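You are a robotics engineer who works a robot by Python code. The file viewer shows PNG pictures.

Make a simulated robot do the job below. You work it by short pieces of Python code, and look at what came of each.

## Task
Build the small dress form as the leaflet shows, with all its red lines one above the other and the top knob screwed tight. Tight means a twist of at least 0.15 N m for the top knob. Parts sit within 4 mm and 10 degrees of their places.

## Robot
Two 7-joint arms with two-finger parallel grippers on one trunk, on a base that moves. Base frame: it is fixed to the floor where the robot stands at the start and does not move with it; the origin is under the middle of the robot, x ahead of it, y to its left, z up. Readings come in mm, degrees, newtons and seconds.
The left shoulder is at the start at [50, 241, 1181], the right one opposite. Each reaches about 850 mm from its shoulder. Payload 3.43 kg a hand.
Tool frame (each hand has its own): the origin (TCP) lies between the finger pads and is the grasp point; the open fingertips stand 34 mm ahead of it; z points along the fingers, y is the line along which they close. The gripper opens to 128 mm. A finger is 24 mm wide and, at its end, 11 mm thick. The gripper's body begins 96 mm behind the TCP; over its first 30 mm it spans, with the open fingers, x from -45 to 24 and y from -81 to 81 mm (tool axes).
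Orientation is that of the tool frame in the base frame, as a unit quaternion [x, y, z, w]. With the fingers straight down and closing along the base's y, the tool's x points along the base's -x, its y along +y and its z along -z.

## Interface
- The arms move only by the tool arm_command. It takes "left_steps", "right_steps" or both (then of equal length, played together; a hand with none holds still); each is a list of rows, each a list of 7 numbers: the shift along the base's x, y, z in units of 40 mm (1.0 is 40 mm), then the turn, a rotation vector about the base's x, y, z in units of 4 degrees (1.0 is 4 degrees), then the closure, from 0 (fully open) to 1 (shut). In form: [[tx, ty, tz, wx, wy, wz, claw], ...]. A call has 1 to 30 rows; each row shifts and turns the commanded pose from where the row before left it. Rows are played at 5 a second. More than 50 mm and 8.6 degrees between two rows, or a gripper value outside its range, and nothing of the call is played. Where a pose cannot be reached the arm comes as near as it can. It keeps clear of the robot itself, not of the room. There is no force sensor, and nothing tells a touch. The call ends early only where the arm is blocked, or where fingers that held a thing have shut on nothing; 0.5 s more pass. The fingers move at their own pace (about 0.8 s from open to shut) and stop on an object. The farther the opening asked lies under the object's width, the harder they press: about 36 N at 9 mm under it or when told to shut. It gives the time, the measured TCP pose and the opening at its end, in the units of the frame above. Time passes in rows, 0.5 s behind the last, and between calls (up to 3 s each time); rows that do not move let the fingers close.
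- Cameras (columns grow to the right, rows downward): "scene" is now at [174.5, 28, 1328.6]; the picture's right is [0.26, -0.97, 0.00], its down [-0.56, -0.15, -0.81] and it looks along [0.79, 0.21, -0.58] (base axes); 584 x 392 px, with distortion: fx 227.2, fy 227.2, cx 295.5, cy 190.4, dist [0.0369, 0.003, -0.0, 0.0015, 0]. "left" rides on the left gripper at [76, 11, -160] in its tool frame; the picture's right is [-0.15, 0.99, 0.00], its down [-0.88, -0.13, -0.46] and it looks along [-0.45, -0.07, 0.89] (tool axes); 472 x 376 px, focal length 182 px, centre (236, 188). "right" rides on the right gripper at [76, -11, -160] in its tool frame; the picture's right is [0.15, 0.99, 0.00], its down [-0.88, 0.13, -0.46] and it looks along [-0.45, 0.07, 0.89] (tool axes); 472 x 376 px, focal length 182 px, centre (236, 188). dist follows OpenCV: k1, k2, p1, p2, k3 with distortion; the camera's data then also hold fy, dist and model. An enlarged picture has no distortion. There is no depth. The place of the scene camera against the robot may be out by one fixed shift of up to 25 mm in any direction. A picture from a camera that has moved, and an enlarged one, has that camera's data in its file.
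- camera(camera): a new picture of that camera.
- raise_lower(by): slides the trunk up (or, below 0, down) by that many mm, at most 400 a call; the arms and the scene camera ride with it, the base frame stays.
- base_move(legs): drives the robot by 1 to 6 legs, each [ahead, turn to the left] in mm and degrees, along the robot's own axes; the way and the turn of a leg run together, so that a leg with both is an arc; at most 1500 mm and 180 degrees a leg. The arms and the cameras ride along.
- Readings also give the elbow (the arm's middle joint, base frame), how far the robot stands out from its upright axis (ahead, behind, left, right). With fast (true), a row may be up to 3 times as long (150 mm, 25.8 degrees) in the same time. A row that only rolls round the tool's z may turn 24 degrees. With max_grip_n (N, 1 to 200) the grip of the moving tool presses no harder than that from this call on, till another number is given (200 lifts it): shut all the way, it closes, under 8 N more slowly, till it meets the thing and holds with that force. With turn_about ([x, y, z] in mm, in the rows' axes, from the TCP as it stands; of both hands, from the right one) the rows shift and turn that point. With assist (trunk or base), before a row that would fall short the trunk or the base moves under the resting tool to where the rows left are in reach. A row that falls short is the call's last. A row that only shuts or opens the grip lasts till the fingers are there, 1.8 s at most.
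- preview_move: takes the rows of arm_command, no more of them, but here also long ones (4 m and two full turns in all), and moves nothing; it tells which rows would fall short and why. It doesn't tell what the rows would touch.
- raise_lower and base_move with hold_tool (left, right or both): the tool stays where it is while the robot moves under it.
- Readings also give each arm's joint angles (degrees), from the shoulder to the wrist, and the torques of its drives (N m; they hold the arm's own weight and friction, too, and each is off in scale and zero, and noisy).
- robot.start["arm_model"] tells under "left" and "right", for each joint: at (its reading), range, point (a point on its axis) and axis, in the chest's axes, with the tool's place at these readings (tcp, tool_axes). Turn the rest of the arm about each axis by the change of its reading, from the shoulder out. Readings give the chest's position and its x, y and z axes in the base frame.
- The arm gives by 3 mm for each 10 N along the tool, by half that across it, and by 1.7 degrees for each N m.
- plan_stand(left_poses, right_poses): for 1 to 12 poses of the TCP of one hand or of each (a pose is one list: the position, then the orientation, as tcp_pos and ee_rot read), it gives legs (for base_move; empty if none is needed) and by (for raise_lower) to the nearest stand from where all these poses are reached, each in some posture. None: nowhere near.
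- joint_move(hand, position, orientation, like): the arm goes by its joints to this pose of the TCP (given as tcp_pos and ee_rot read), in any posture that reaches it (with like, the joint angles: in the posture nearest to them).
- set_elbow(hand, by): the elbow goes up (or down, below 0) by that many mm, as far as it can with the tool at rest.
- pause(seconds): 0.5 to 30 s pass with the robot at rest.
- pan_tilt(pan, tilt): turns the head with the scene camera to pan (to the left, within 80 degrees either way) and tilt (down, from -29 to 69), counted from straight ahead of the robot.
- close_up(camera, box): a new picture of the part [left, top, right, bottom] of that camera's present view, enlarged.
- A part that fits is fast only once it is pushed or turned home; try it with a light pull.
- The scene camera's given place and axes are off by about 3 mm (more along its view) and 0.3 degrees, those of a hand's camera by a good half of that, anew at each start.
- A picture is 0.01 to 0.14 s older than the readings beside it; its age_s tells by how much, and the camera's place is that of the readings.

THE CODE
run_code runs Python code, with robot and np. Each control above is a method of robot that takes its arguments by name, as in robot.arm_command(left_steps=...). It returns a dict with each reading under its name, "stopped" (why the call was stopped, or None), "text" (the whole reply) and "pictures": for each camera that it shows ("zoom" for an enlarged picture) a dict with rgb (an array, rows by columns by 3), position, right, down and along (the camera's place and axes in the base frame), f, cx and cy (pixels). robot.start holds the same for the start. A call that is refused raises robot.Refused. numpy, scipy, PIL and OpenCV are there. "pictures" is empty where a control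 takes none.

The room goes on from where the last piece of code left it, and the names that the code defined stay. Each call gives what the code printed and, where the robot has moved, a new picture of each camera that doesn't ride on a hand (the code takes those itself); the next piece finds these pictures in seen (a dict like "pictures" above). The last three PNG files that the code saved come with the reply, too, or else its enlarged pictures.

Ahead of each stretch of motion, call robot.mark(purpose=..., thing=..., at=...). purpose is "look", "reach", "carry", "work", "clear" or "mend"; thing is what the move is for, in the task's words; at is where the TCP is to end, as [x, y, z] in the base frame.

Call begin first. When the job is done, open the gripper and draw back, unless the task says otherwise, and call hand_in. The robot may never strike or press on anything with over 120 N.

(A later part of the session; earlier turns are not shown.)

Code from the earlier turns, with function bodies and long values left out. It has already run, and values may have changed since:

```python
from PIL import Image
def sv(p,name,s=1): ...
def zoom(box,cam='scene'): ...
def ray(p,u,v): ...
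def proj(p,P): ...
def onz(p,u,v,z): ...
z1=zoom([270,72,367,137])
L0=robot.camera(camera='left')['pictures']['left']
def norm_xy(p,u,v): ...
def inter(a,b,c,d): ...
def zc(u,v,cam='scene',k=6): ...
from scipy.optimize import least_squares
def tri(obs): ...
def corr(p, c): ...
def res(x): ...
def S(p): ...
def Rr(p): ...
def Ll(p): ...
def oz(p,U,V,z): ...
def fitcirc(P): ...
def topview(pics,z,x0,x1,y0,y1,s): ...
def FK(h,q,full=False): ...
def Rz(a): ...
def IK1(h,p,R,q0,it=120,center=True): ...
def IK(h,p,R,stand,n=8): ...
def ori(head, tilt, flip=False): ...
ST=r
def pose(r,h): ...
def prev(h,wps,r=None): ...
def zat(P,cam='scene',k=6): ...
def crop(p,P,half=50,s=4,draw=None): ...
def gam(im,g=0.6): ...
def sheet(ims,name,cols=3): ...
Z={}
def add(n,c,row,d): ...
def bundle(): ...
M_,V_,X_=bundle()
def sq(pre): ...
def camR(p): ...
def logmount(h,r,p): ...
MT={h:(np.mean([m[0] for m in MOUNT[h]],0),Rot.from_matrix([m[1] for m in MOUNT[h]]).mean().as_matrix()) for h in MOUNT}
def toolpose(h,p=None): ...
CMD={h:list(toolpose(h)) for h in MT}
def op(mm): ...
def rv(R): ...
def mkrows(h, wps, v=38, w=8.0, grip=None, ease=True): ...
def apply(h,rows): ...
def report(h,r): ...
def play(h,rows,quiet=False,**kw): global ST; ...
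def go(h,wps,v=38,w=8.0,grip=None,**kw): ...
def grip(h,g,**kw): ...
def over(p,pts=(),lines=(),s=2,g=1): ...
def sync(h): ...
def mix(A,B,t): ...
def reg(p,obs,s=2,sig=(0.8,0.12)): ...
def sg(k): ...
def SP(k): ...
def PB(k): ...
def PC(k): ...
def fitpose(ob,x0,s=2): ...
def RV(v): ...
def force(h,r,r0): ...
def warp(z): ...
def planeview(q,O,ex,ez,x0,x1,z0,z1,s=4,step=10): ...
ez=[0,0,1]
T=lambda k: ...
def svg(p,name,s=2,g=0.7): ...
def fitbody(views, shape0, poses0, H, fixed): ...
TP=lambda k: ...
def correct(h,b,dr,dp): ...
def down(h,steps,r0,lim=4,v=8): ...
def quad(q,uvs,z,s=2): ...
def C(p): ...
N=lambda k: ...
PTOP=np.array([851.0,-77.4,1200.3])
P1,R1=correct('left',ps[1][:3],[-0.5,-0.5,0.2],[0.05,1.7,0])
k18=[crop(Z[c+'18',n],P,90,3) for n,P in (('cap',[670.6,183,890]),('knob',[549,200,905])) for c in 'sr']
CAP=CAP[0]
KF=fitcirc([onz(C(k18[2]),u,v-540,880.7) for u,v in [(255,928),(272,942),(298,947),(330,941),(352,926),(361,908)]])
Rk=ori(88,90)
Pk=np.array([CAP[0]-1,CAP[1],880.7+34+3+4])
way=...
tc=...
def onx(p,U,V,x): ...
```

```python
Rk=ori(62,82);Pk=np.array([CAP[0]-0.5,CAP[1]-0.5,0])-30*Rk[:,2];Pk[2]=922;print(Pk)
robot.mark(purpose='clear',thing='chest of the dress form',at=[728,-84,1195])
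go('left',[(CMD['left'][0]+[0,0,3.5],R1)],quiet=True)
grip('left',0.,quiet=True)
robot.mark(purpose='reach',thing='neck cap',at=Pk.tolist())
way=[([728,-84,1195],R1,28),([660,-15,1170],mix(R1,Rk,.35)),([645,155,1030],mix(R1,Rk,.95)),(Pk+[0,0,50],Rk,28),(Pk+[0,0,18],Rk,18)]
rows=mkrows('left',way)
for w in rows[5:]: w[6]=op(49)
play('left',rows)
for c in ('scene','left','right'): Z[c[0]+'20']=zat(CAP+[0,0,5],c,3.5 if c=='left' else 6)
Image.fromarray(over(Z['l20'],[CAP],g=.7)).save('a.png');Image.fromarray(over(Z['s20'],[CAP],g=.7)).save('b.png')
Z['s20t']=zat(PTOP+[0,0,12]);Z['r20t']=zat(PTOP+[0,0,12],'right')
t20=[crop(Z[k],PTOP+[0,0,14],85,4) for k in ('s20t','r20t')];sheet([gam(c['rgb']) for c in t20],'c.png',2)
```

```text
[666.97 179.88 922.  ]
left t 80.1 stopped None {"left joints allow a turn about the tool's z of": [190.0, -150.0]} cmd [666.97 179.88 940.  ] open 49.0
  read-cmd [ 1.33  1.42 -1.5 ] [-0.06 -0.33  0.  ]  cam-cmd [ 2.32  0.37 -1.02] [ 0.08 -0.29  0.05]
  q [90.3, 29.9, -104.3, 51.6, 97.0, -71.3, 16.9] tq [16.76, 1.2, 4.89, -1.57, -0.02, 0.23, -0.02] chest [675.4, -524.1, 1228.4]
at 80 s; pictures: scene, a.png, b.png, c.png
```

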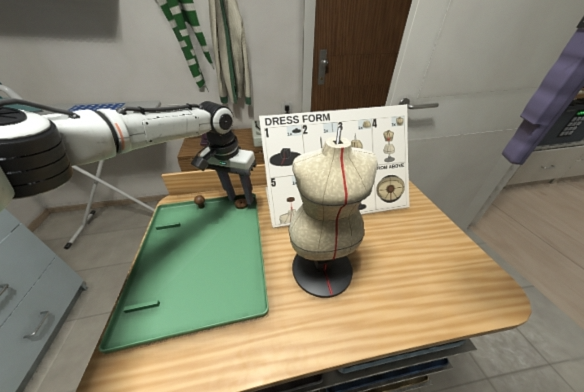

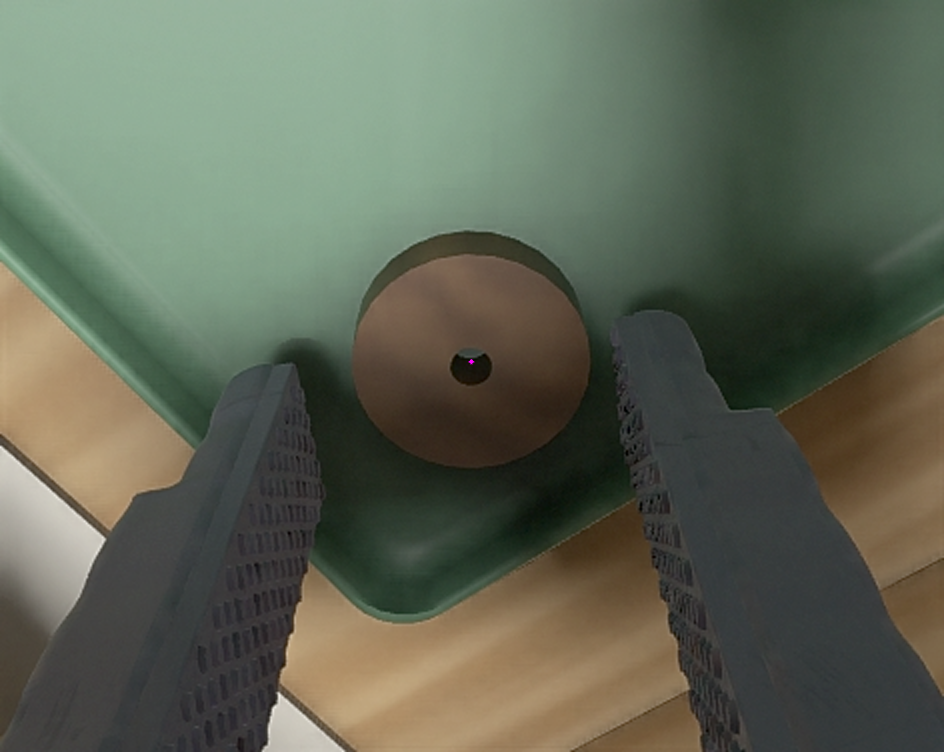

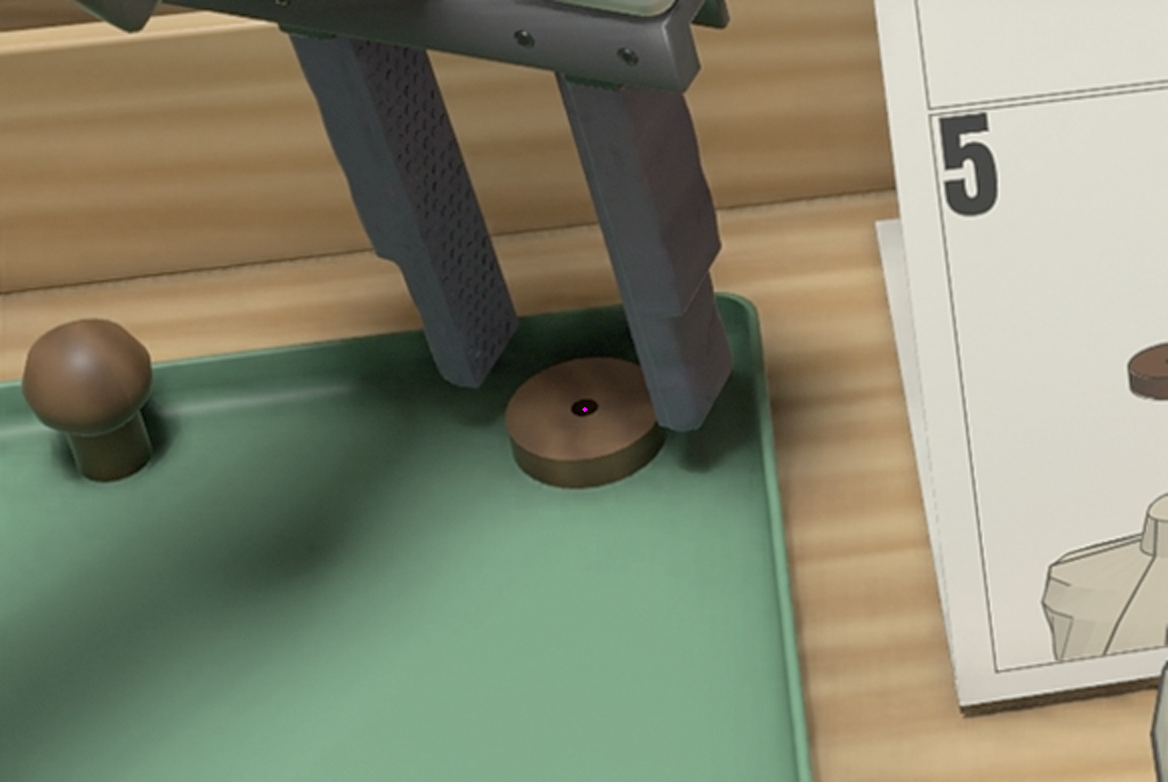

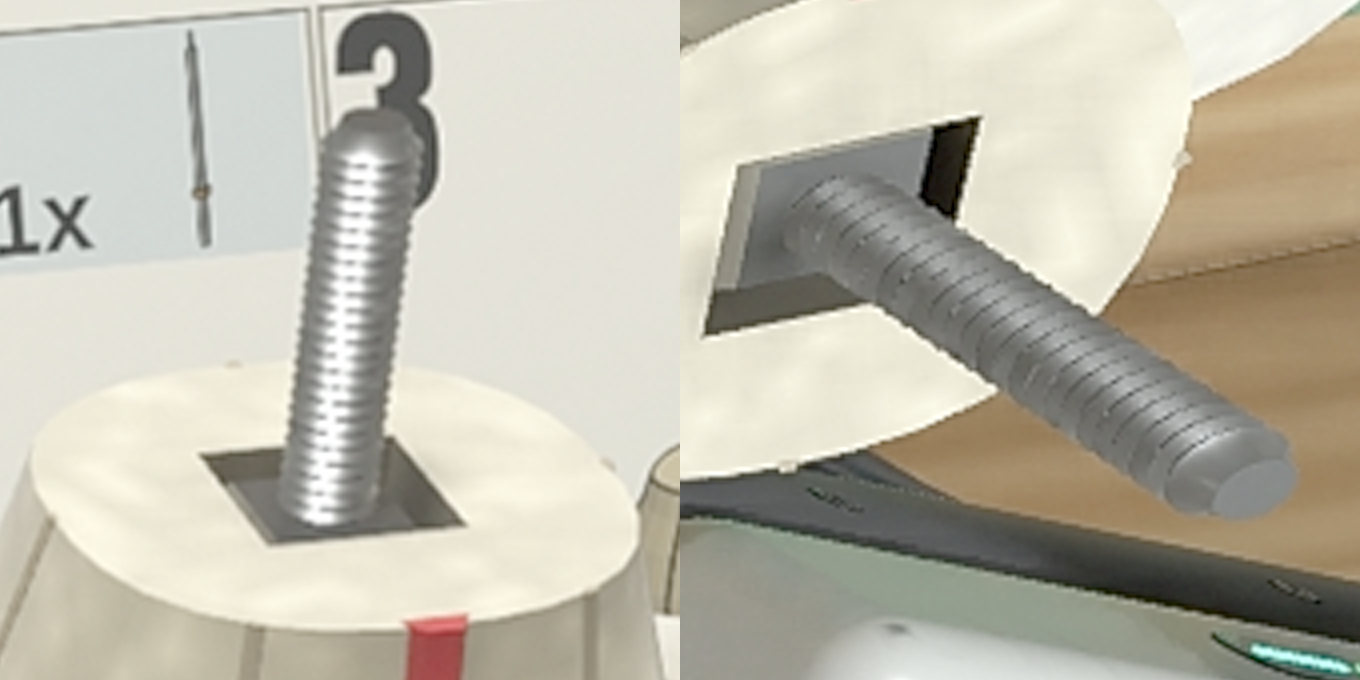

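```python
def toolcam(p):
    q=dict(p);q.update({k:tc[k] for k in ('position','right','down','along')});return q
def fitdisc(views,r,x0,n=None):
    # views: (camera,[(U,V)..],scale) points on a circle of radius r
    def res(x):
        nn=np.array(n if n is not None else RV([x[3],x[4],0])[:,2]);o_=[]
        for q,uv,s in views:
            for U,V in uv:
                o,d=ray(q,U/s,V/s);P=o+d*((x[:3]-o)@nn)/(d@nn);o_.append(np.linalg.norm(P-x[:3])-r)
        return np.array(o_)
    sol=least_squares(res,np.r_[x0] if n is not None else np.r_[x0,0,0]);return sol.x,np.std(sol.fun)
up=Rk.T@[0,0,1]
xc,sd=fitdisc([(toolcam(Z['l20']),[(353,358),(390,283),(472,254),(555,283),(591,358),(555,437),(472,467),(388,437)],2)],20,[0,0,40],up)
o,d=ray(toolcam(Z['l20']),471/2,366.5/2);print(xc,sd,Rk@xc,Rk@(o+d*(xc[2]-o[2])/d[2]))
ql,cl=reg(Z['l20'],[(CAP+[0,0.6,0],(471,366.5))])
print('tip corners',tri([(ql,613,321),(C(Z['s20']),477,388)]),tri([(ql,292,364),(C(Z['s20']),660,426)]))
TIP=tri([(C(t20[0]),742,240),(C(t20[1]),1148,982)]);print(TIP);TIP=TIP[0]
xn=fitpose([(C(t20[0]),N(k),*uv) for k,uv in {'-+':(198,454),'++':(392,438),'+-':(469,526),'--':(270,545)}.items()]+[(C(t20[1]),N(k),uv[0]-680,uv[1]) for k,uv in {'--':(983,115),'++':(703,337),'+-':(737,166)}.items()],PTOP,s=1);print('neck',xn)
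```

```text
[ 4.22  2.34 45.29] 0.06799724821309013 [ -1.07   2.97 -45.43] [ -0.87   2.9  -45.43]
reg l [ 0.31 -0.26 -0.04  0.02  0.03  0.  ] 0.2
tip corners (array([643.78, 187.7 , 900.25]), array([0.16, 0.16])) (array([689.21, 162.67, 901.1 ]), array([0.26, 0.26]))
(array([ 851.21,  -77.61, 1228.07]), array([0.32, 0.32]))
rms 3.543491261357814
neck [ 851.75  -77.47 1204.15    0.11    1.21    1.01]
at 80 s; pictures: none, as the robot has not moved
```

```python
Pk2=Pk+[-0.9,1.6,0];r0=ST
go('left',[(Pk2+[0,0,12],Rk,6),(Pk2,Rk,7)]);print(force('left',ST,r0))
grip('left',1.0,max_grip_n=20)
Z['l21']=zat(CAP+[0,0,0],'left',4);svg(Z['l21'],'a.png')
if 36<ST['left_opening']<42:
    kt=Rk.T@np.array([-0.1,1.4,-27.4]);Rk2=ori(88,82)
    Pt=TIP+[0,0,11+15]-Rk2@kt+[-1,0,3];print(Pt)
    robot.mark(purpose='carry',thing='neck cap',at=(Pt-[0,0,39]).tolist())
    go('left',[(Pk2+[0,0,25],Rk,14),([655,140,1090],Rk),([735,0,1270],mix(Rk,Rk2,.6)),(Pt+[-45,25,6],Rk2,30),(Pt,Rk2,20)])
    for c in ('scene','left','right'): Z[c[0]+'22']=zat(TIP+[0,0,4],c,4 if c=='left' else 6 if c=='scene' else 4.5)
    svg(Z['s22'],'a.png');svg(Z['l22'],'b.png');svg(Z['r22'],'c.png')
```

```text
left t 81.2 stopped None {"left joints allow a turn about the tool's z of": [180.0, -160.0]} cmd [666.07 181.48 922.  ] open 49.0
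  read-cmd [ 1.43  1.82 -1.1 ] [-0.12 -0.23  0.01]  cam-cmd [ 2.49 -0.27  0.58] [-0.14 -0.3   0.09]
  q [88.3, 29.2, -103.9, 49.7, 96.6, -69.9, 15.9] tq [16.82, 0.91, 4.58, -0.79, 0.02, 0.26, 0.0] chest [675.4, -524.0, 1228.4]
[ 0.52 -0.39 -0.46]
left t 82.2 stopped None {"left joints allow a turn about the tool's z of": [180.0, -160.0]} cmd [666.07 181.48 922.  ] open 38.8
  read-cmd [ 1.73  1.82 -1.  ] [-0.1   0.18  0.03]  cam-cmd [1.45 1.03 0.11] [0.05 0.14 0.09]
  q [88.3, 28.9, -104.1, 49.6, 96.3, -70.1, 16.1] tq [17.04, 0.82, 4.57, -1.5, -0.06, 0.07, 0.04] chest [675.3, -524.1, 1228.4]
[ 850.91  -78.82 1284.47]
left t 86.4 stopped None {"left joints allow a turn about the tool's z of": [250.0, -110.0]} cmd [ 850.91  -78.82 1284.47] open 38.6
  read-cmd [ 2.59  1.42 -1.97] [-0.14 -0.25 -0.21]  cam-cmd [ 2.94  1.62 -1.9 ] [-0.03 -0.15 -0.02]
  q [128.6, 4.2, -95.4, 60.9, 117.5, -104.5, 79.2] tq [12.15, 4.04, 4.19, -2.88, -0.08, 0.15, 0.01] chest [675.4, -524.1, 1229.0]
at 86 s; pictures: scene, a.png, b.png, c.png
```

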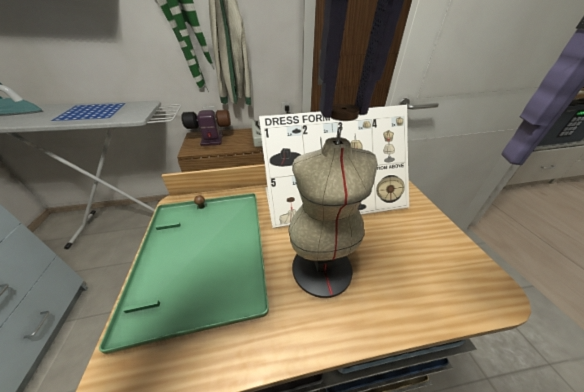

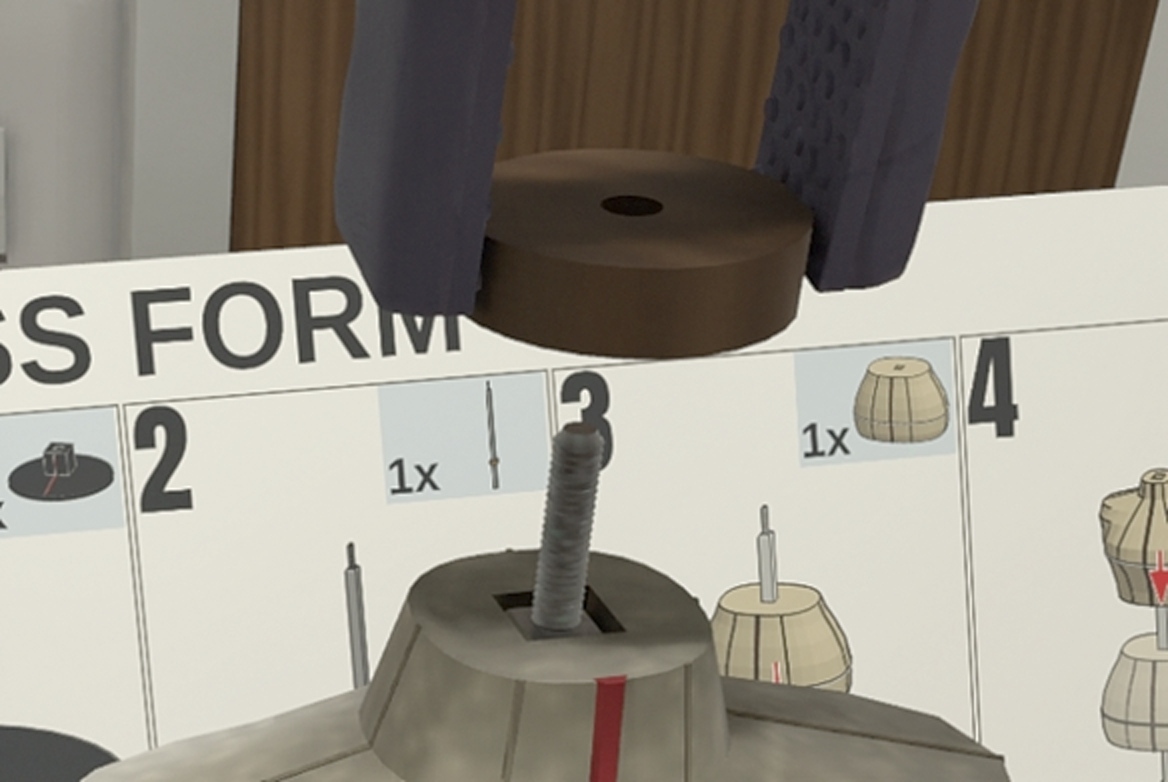

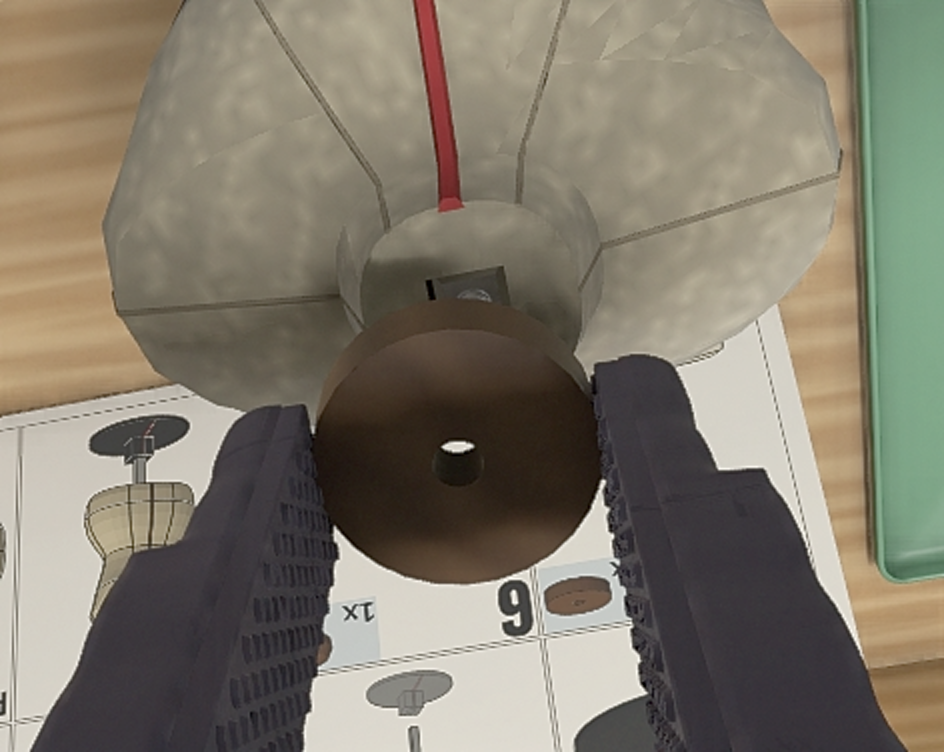

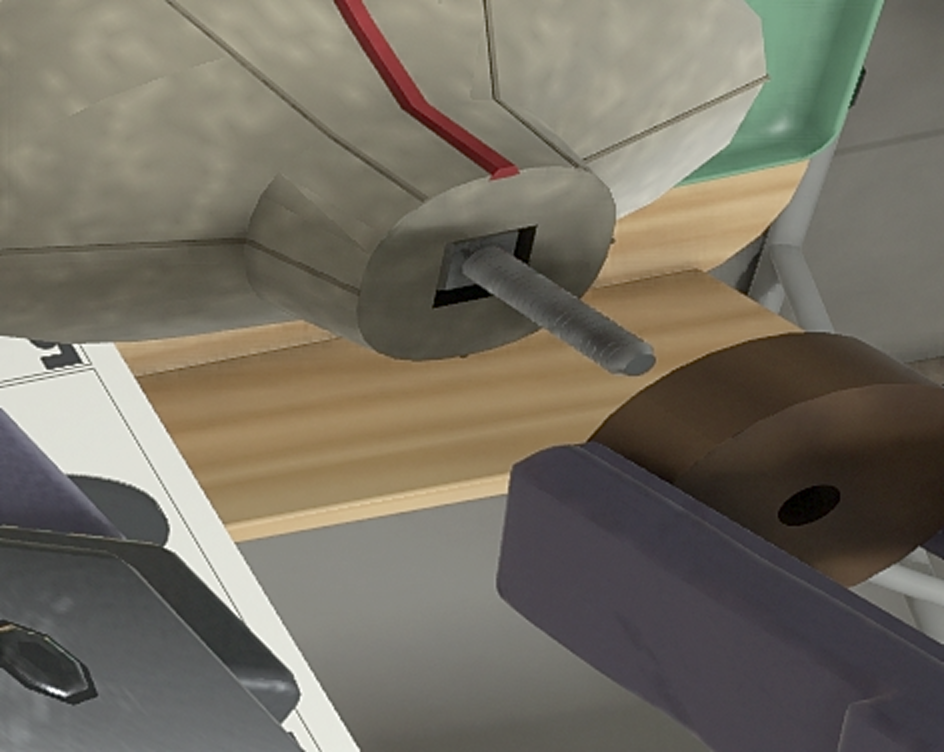

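```python
qs,qr=C(Z['s22']),C(Z['r22'])
tip=tri([(qs,581,428),(qr,639,365)]);hole=tri([(qs,632,205),(qr,809,505)]);print(tip,hole,hole[0]-tip[0])
xc,sd=fitdisc([(qs,[(500,160),(560,150),(640,149),(700,156),(755,170),(813,218),(780,252),(720,266),(640,268),(560,260),(490,239)],2),(qr,[(720,443),(770,412),(830,390),(880,384),(930,392),(860,583),(900,567),(940,537)],2)],20,hole[0]);print(xc,sd)
xb,sd=fitdisc([(qs,[(480,326),(530,345),(600,356),(660,358),(720,354),(770,339),(796,315)],2),(qr,[(592,438),(630,398),(690,360),(750,338),(810,332),(850,339)],2)],20,hole[0]-[0,0,11],RV([xc[3],xc[4],0])[:,2]);print(xb,sd,xb-tip[0])
```

```text
(array([ 851.33,  -77.81, 1227.82]), array([0.06, 0.06])) (array([ 854.4 ,  -77.  , 1253.54]), array([0.02, 0.02])) [ 3.07  0.82 25.72]
[ 854.24  -76.75 1253.44    0.45    0.07] 0.3884749873402164
[ 854.27  -76.88 1243.58] 0.2428615578684824 [ 2.93  0.93 15.76]
at 86 s; pictures: none, as the robot has not moved
```

```python
P1,R1=correct('left',xb,[-0.3,0,0],[-3.0,-0.9,0]);r0=ST
go('left',[(P1-[0,0,7],R1,4),(P1-[0,0,14],R1,4)])
for c in ('scene','left','right'): Z[c[0]+'23']=zat(TIP+[0,0,4],c,4 if c=='left' else 6 if c=='scene' else 4.5)
ax=[tip[0]+[0,0,11.7]]
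Image.fromarray(over(Z['s23'],ax,g=.7)).save('a.png');Image.fromarray(over(Z['r23'],ax,g=.7)).save('b.png')
```

```text
left t 87.7 stopped None {"left joints allow a turn about the tool's z of": [250.0, -110.0]} cmd [ 847.91  -79.51 1270.48] open 38.6
  read-cmd [ 1.99  0.81 -2.38] [ 0.16 -0.25 -0.21]  cam-cmd [ 2.85  0.56 -1.7 ] [ 0.26 -0.23 -0.07]
  q [127.6, 6.1, -95.5, 65.2, 117.0, -102.8, 81.2] tq [12.74, 4.14, 4.22, -3.13, -0.08, 0.11, -0.09] chest [675.4, -524.1, 1229.0]
at 88 s; pictures: scene, a.png, b.png
```

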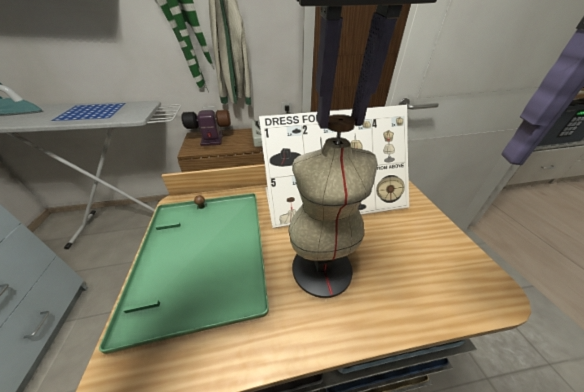

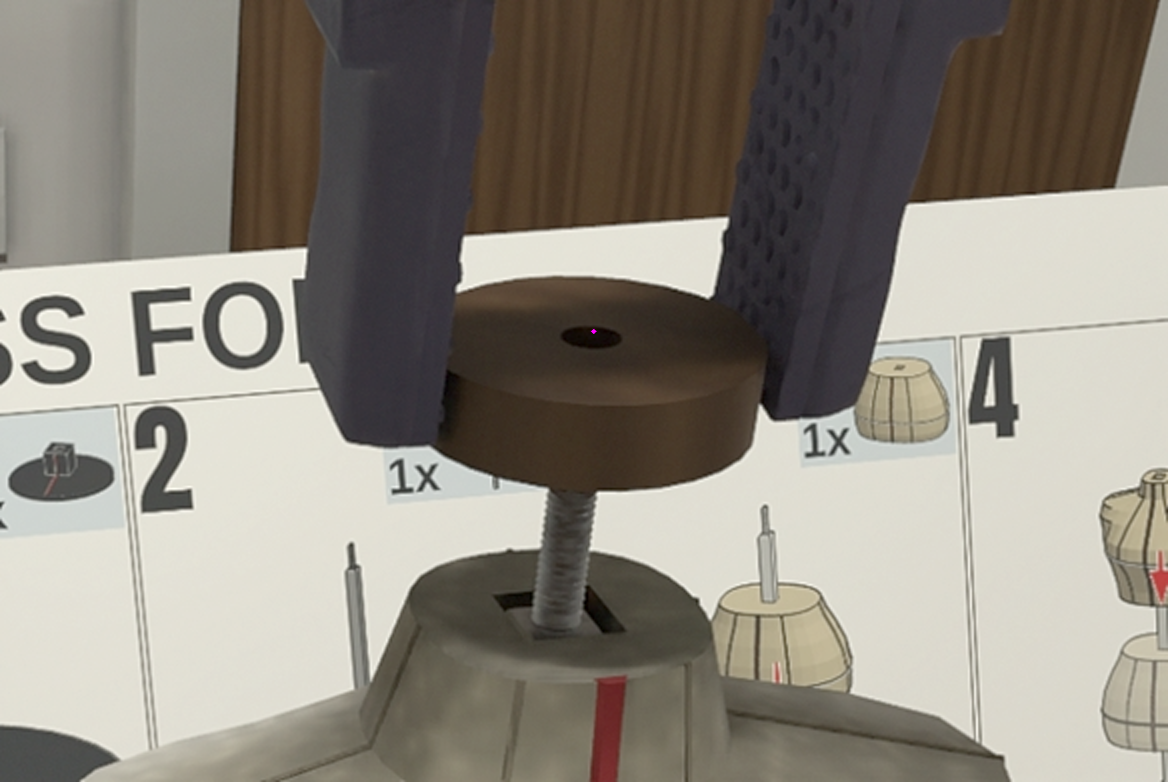

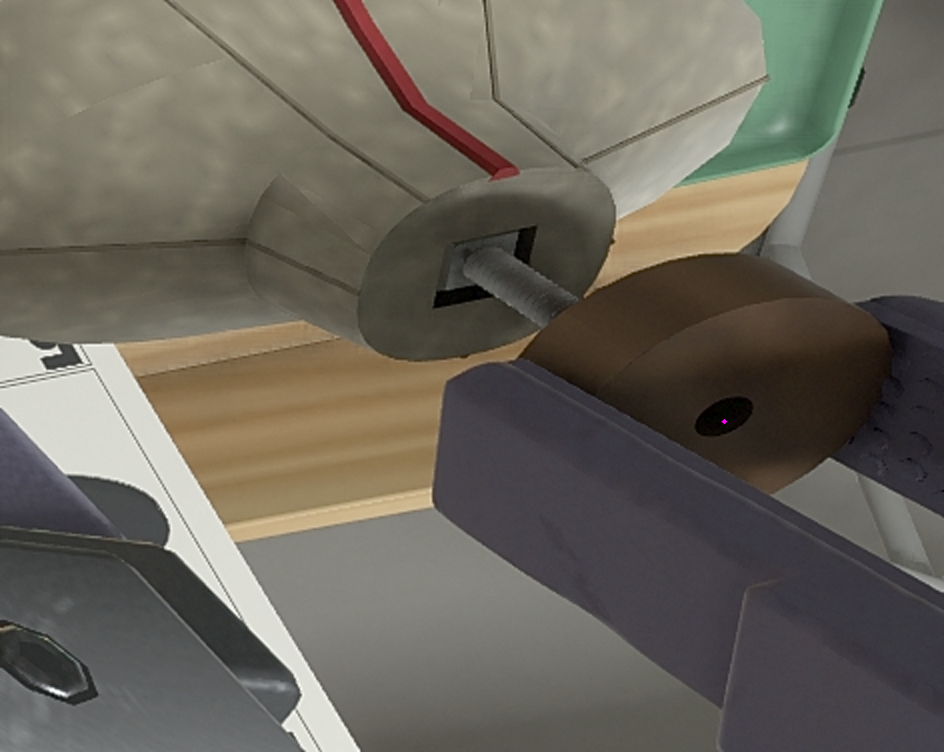

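```python
h2=tri([(C(Z['s23']),591,337),(C(Z['r23']),724,416)])[0]-tip[0];print(h2)
r0=ST
go('left',[(CMD['left'][0]-[h2[0],h2[1],6],R1)],v=2.5);f=force('left',ST,r0);print(f)
if f[2]>-3: down('left',[19.3],r0,v=6)
for c in ('scene','left','right'): Z[c[0]+'24']=zat(TIP+[0,0,-6],c,4 if c=='left' else 6 if c=='scene' else 4.5)
svg(Z['s24'],'a.png');svg(Z['r24'],'b.png');svg(Z['l24'],'c.png')
```

```text
[-0.4  -0.39 11.17]
left t 89.0 stopped None {"left joints allow a turn about the tool's z of": [250.0, -110.0]} cmd [ 848.31  -79.12 1264.48] open 38.6
  read-cmd [ 0.79 -0.18 -1.68] [ 0.16 -0.25 -0.21]  cam-cmd [ 1.08  0.19 -1.98] [ 0.17 -0.16 -0.2 ]
  q [127.1, 6.4, -95.6, 66.1, 116.6, -102.1, 81.6] tq [13.53, 3.13, 4.49, -2.87, -0.07, 0.02, 0.05] chest [675.4, -524.1, 1229.0]
[-0.15 -0.91  0.79]
[ 848.31  -79.12 1245.18] [ 1.49  0.72 -1.98] [ 2.03 -0.09 -1.09] F [-0.25 -0.57 -0.85] [12.67, 3.04, 4.0, -2.91, -0.03, -0.01, 0.02]
at 90 s; pictures: scene, a.png, b.png, c.png
```

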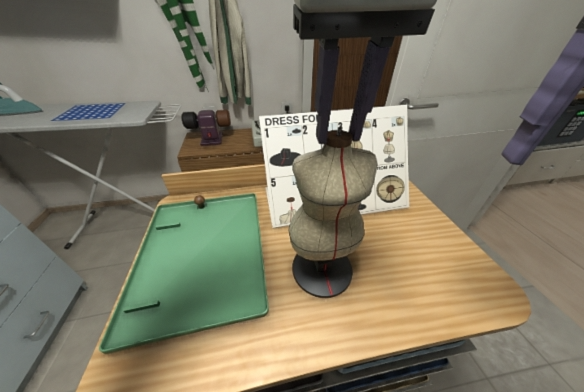

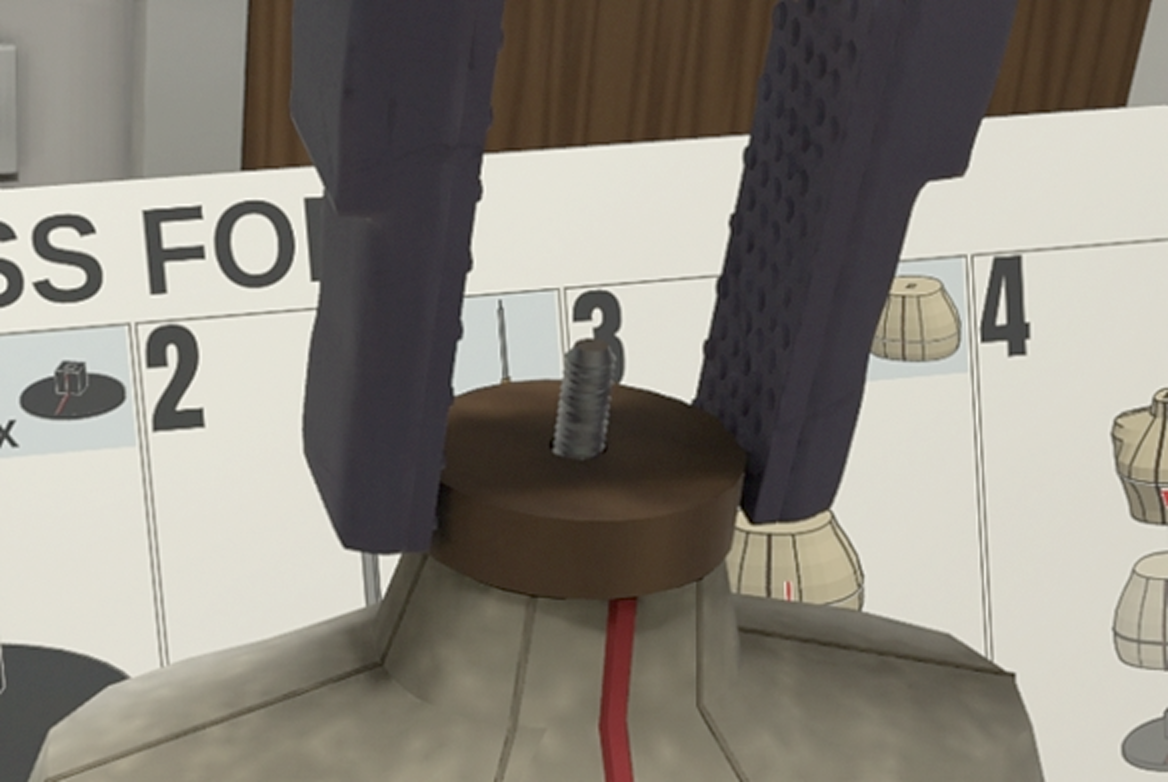

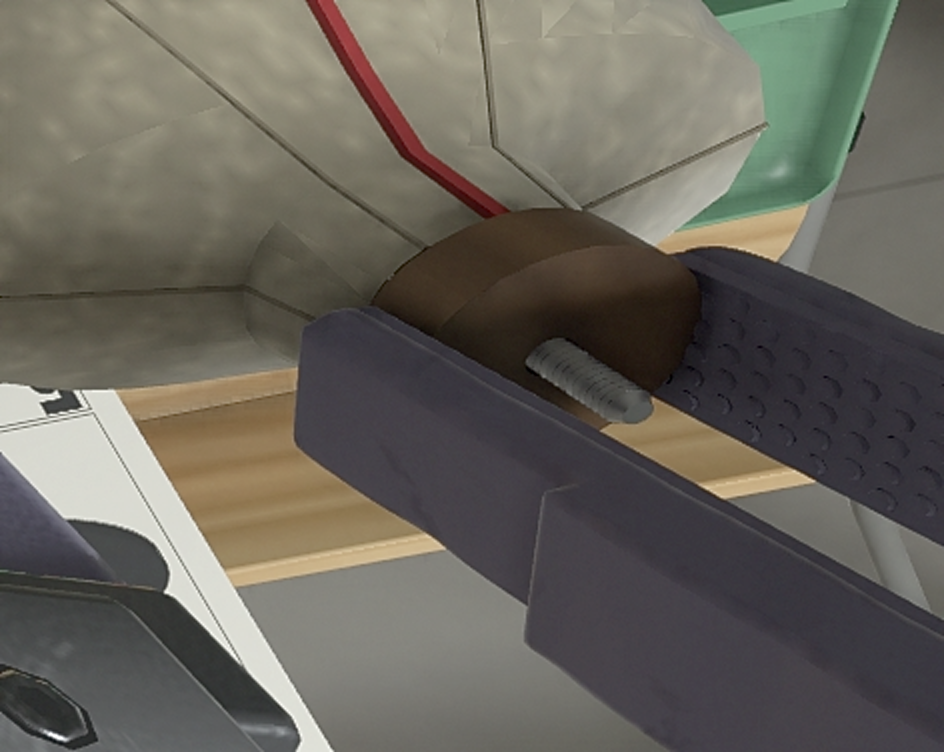

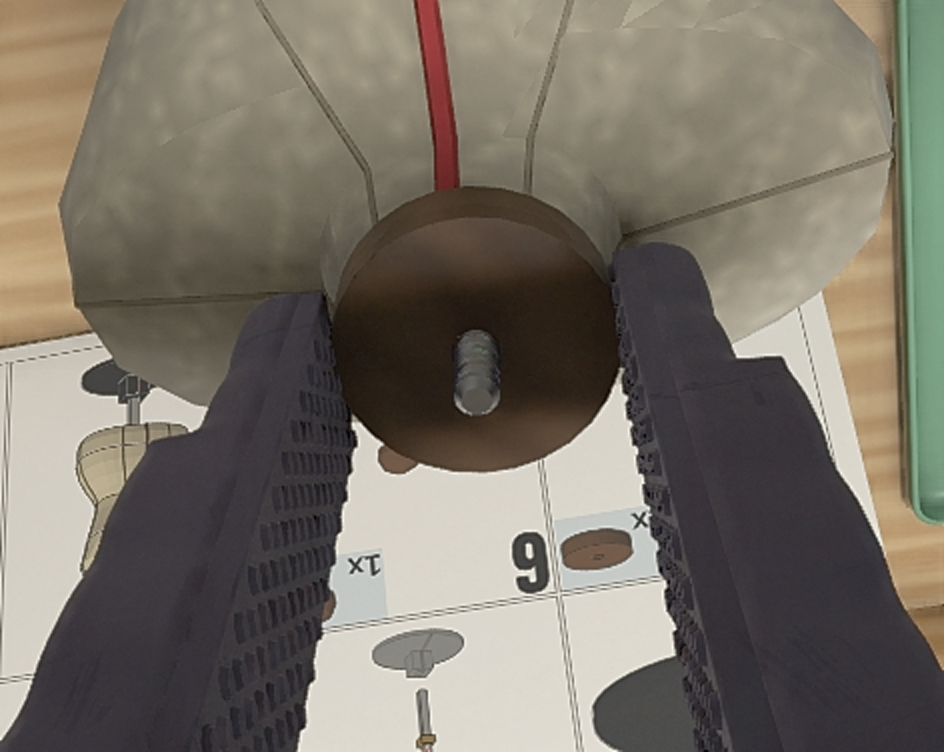

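```python
CAPCMD=[CMD['left'][0].copy(),CMD['left'][1].copy()]
KN=np.array([549.3,200.6,880.7]);Rn=ori(90,90);Pn=KN+[-1.5,-1.5,28+23+3]
robot.mark(purpose='clear',thing='neck cap',at=[845,-78,1280])
grip('left',op(47),quiet=True)
robot.mark(purpose='reach',thing='top knob',at=Pn.tolist())
P0=CMD['left'][0].copy()
go('left',[(P0+[0,0,32],R1,16),(P0+[-30,15,38],R1,25),([740,0,1260],mix(R1,Rn,.2)),([570,175,1040],Rn),(Pn+[0,0,65],Rn,28),(Pn+[0,0,33],Rn,18)])
for c in ('scene','left','right'): Z[c[0]+'25']=zat(KN+[0,0,35],c,4 if c=='left' else 6)
svg(Z['l25'],'a.png');svg(Z['s25'],'b.png')
Z['s25t']=zat(PTOP+[0,0,18]);Z['r25t']=zat(PTOP+[0,0,18],'right')
t25=[crop(Z[k],PTOP+[0,0,18],110,3) for k in ('s25t','r25t')];sheet([gam(c['rgb']) for c in t25],'c.png',2)
```

```text
left t 95.4 stopped None {"left joints allow a turn about the tool's z of": [200.0, -140.0]} cmd [547.8 199.1 967.7] open 46.6
  read-cmd [ 1.4  2.3 -2.9] [-0.   -0.16 -0.16]  cam-cmd [ 2.14  1.97 -1.63] [ 0.05 -0.05 -0.1 ]
  q [92.3, 34.6, -105.8, 38.6, 102.8, -82.5, 26.1] tq [16.15, 1.13, 3.79, -1.05, -0.03, 0.13, -0.01] chest [675.4, -524.6, 1229.8]
at 95 s; pictures: scene, a.png, b.png, c.png
```

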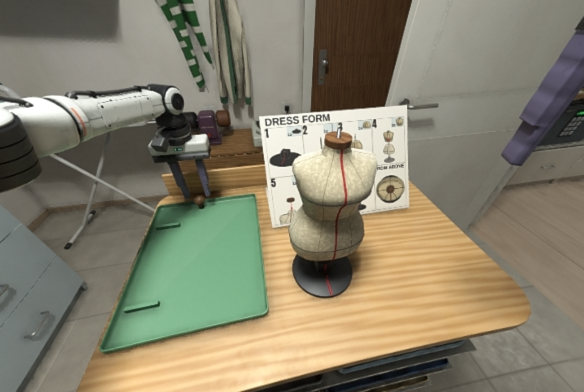

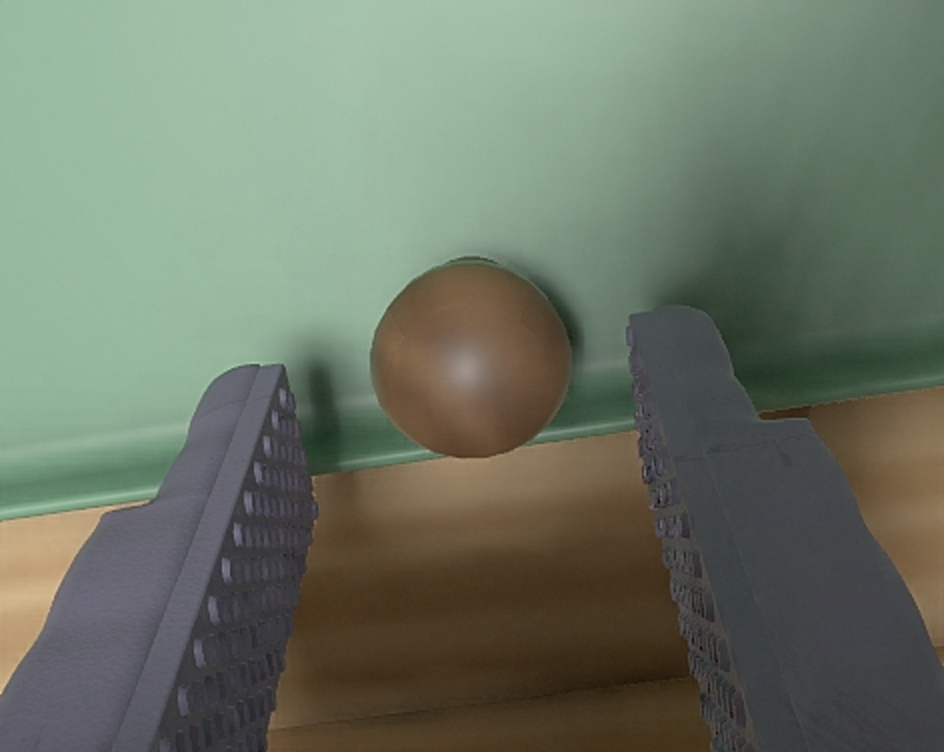

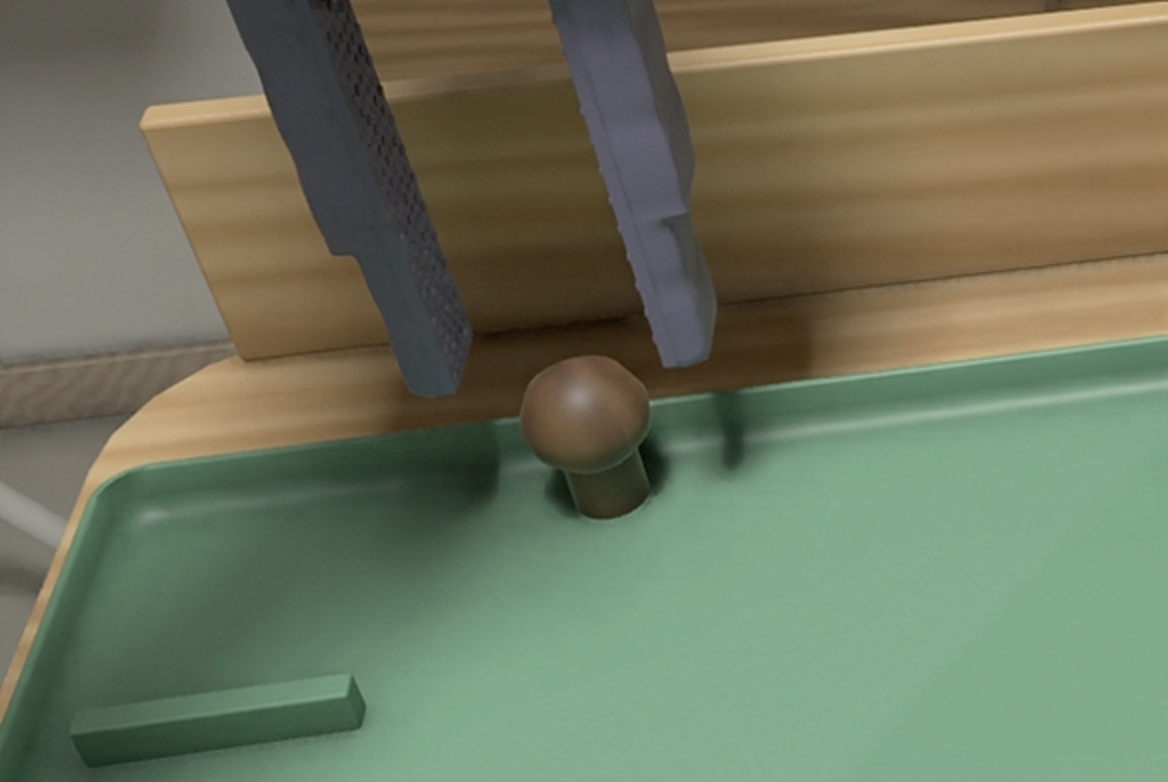

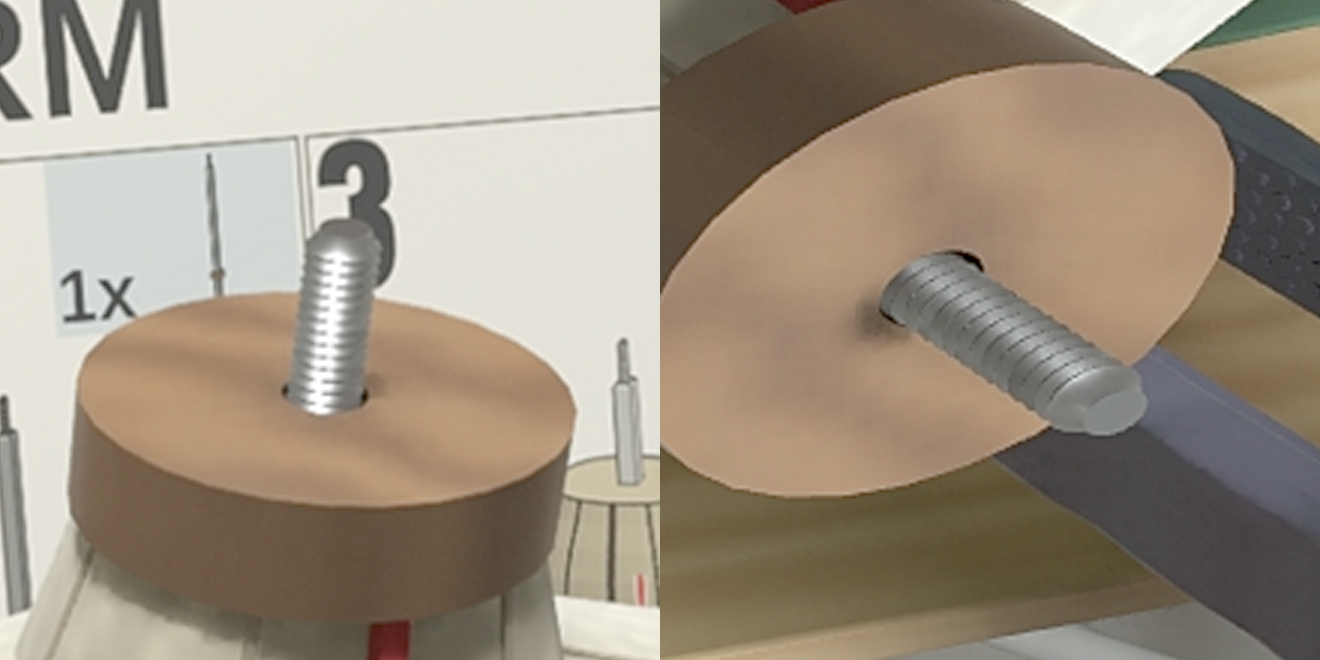

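```python
ql,qs=C(Z['l25']),C(Z['s25'])
B=tri([(ql,471,359),(qs,585,414)]);f1=tri([(ql,630,315),(qs,457,393)]);f2=tri([(ql,283,364),(qs,664,367)]);print(B,f1,f2)
print('back corner',oz(qs,472,337,f1[0][2]),'ball dia',np.linalg.norm(oz(ql,370,359,B[0][2])-oz(ql,572,359,B[0][2])))
dz=(f1[0][2]+f2[0][2])/2+34-B[0][2];print(dz,oz(toolcam(Z['l25']),471,359,dz),oz(toolcam(Z['l25']),630,315,34),oz(toolcam(Z['l25']),283,364,34),oz(toolcam(Z['l25']),316,505,34))
TIP=tri([(C(t25[0]),690,456),(C(t25[1]),910,828)]);print(TIP);TIP=TIP[0]
print('cap top',tri([(C(t25[0]),650,790),(C(t25[1]),542,576)]))
sheet([planeview(C(Z['s25']),KN,[.95,.3,0],ez,-30,30,-10,60,8,5),planeview(C(Z['r','knob']),[548.6,192.3,880.7],[.69,.73,0],ez,-30,30,-10,60,8,5)],'a.png',2)
```

```text
(array([549.26, 200.4 , 908.36]), array([0.16, 0.16])) (array([525.27, 190.77, 927.3 ]), array([0.09, 0.09])) (array([574.29, 190.11, 928.3 ]), array([0.54, 0.54]))
back corner [525.42 212.73 927.3 ] ball dia 31.48137532000978
53.443188458192026 [ 2.93  1.2  53.44] [12.65 24.59 34.  ] [ 12.72 -23.69  34.  ] [ -9.11 -23.36  34.  ]
(array([ 851.08,  -77.4 , 1227.39]), array([0.4, 0.4]))
cap top (array([ 851.03,  -77.73, 1213.34]), array([0.35, 0.35]))
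at 95 s; pictures: a.png
```

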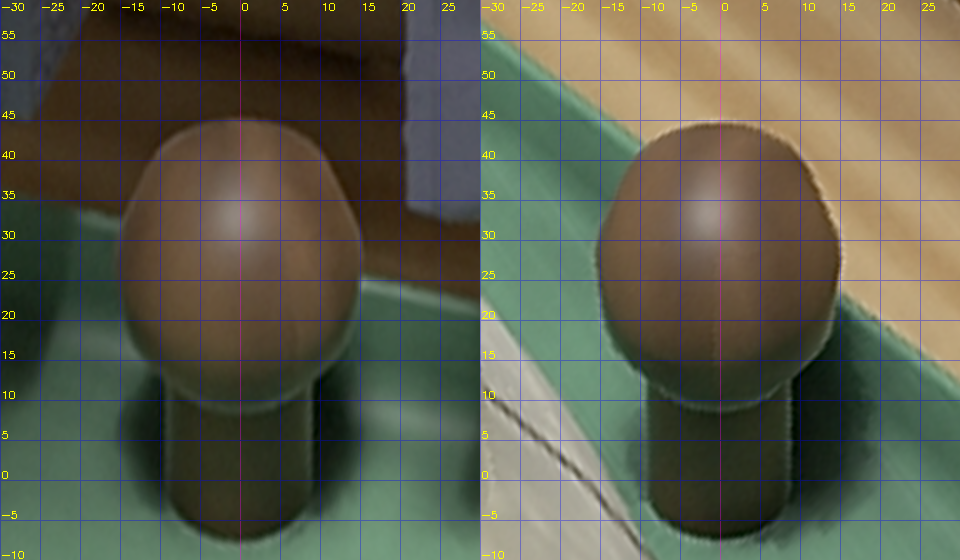

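```python
Pn2=CMD['left'][0]+[-0.65,-1.05,-30.4]
go('left',[(Pn2+[0,0,18],Rn,10),(Pn2,Rn,10)])
grip('left',1.0,max_grip_n=20)
for c in ('scene','left'): Z[c[0]+'26']=zat(KN+[0,0,35],c,4 if c=='left' else 6)
sheet([gam(Z['l26']['rgb']),gam(Z['s26']['rgb']),planeview(C(Z['s26']),KN,[.95,.3,0],ez,-30,30,-10,50,6,5)],'a.png')
Rs=ori(140,90);Pt=TIP+[-2,-1.5,12]+[0,0,Pn2[2]-880.7-1.5];print(Pt)
way=[(Pn2+[0,0,25],Rn,14),([575,150,1080],mix(Rn,Rs,.2)),([735,0,1280],mix(Rn,Rs,.8)),(Pt+[-45,25,4],Rs,30),(Pt,Rs,20)]
print(prev('left',[w[:2] for w in way]))
```

```text
left t 96.6 stopped None {"left joints allow a turn about the tool's z of": [200.0, -150.0]} cmd [547.15 198.05 937.3 ] open 46.6
  read-cmd [ 1.35  1.65 -0.5 ] [-0.   -0.16 -0.16]  cam-cmd [ 3.14  1.84 -0.2 ] [ 0.07 -0.1  -0.17]
  q [89.2, 34.5, -105.2, 38.1, 102.2, -79.8, 26.0] tq [16.04, 0.77, 3.79, -1.51, 0.07, 0.13, -0.06] chest [675.4, -524.7, 1229.8]
left t 98.1 stopped None {"left joints allow a turn about the tool's z of": [200.0, -150.0]} cmd [547.15 198.05 937.3 ] open 29.5
  read-cmd [ 1.45  1.75 -0.6 ] [-0.   -0.16 -0.16]  cam-cmd [ 3.17  1.88 -0.28] [ 0.08 -0.12 -0.18]
  q [89.1, 34.4, -105.1, 38.1, 102.2, -79.8, 26.0] tq [16.19, 1.31, 3.73, -1.2, 0.05, -0.03, 0.0] chest [675.4, -524.7, 1229.8]
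[ 849.08  -78.9  1294.49]
every row is in reach
at 98 s; pictures: scene, a.png
```

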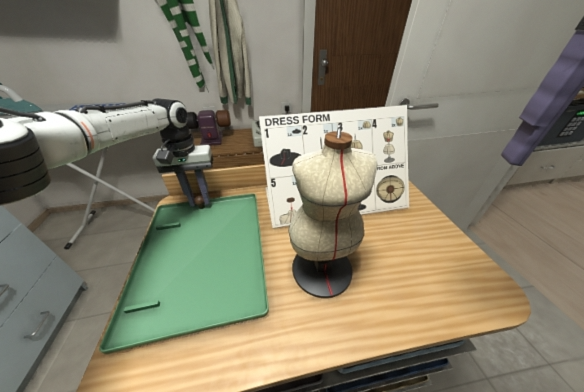

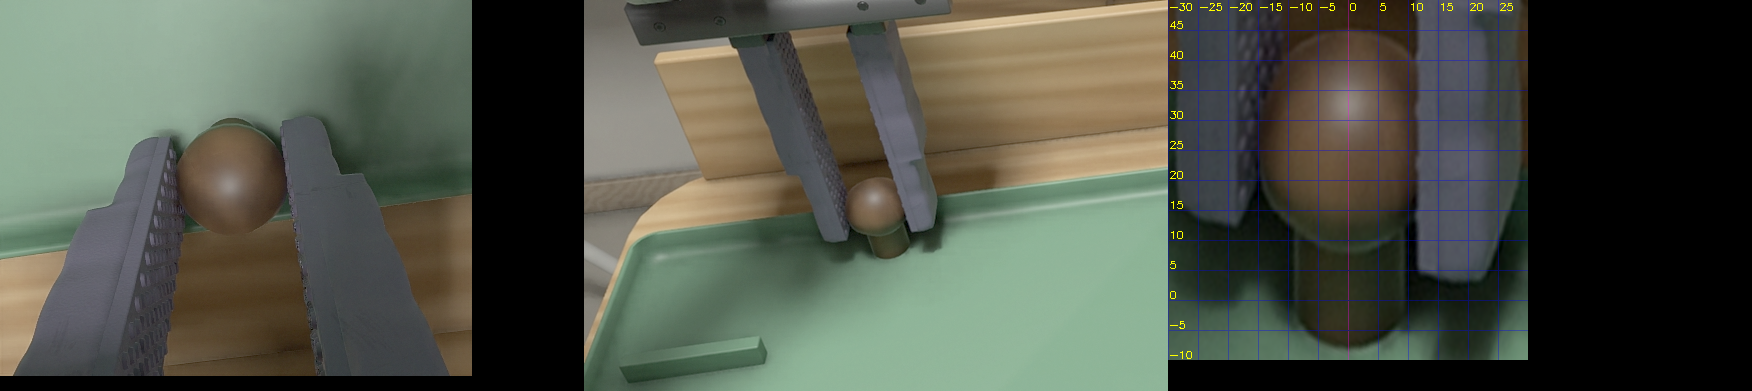

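```python
robot.mark(purpose='carry',thing='top knob',at=(Pt-[0,0,15]).tolist())
go('left',way)
for c in ('scene','left','right'): Z[c[0]+'27']=zat(TIP+[0,0,12],c,4 if c=='left' else 6 if c=='scene' else 4.5)
es=np.cross(TIP-C(Z['s27'])['position'],ez);es/=np.linalg.norm(es);er=np.cross(TIP-C(Z['r27'])['position'],ez);er/=np.linalg.norm(er);print(es,er)
def two(k,z0=-30,z1=65): return [planeview(C(Z['s'+k]),TIP,es,ez,-32,32,z0,z1,10,5),planeview(C(Z['r'+k]),TIP,er,ez,-32,32,z0,z1,10,5)]
sheet(two('27'),'a.png',2);svg(Z['l27'],'b.png')
```

```text
left t 102.7 stopped None {"left joints allow a turn about the tool's z of": [300.0, -50.0]} cmd [ 849.08  -78.9  1294.49] open 29.5
  read-cmd [ 1.72  0.4  -2.59] [-0.12 -0.32  0.01]  cam-cmd [ 2.6   0.6  -2.72] [ 0.02 -0.16 -0.03]
  q [128.6, 1.7, -98.3, 51.0, 125.0, -108.3, 125.8] tq [12.98, 2.81, 3.66, -3.34, 0.07, -0.02, -0.1] chest [675.3, -525.6, 1228.5]
[ 0.92 -0.39  0.  ] [ 0.72  0.7  -0.  ]
at 103 s; pictures: scene, a.png, b.png
```

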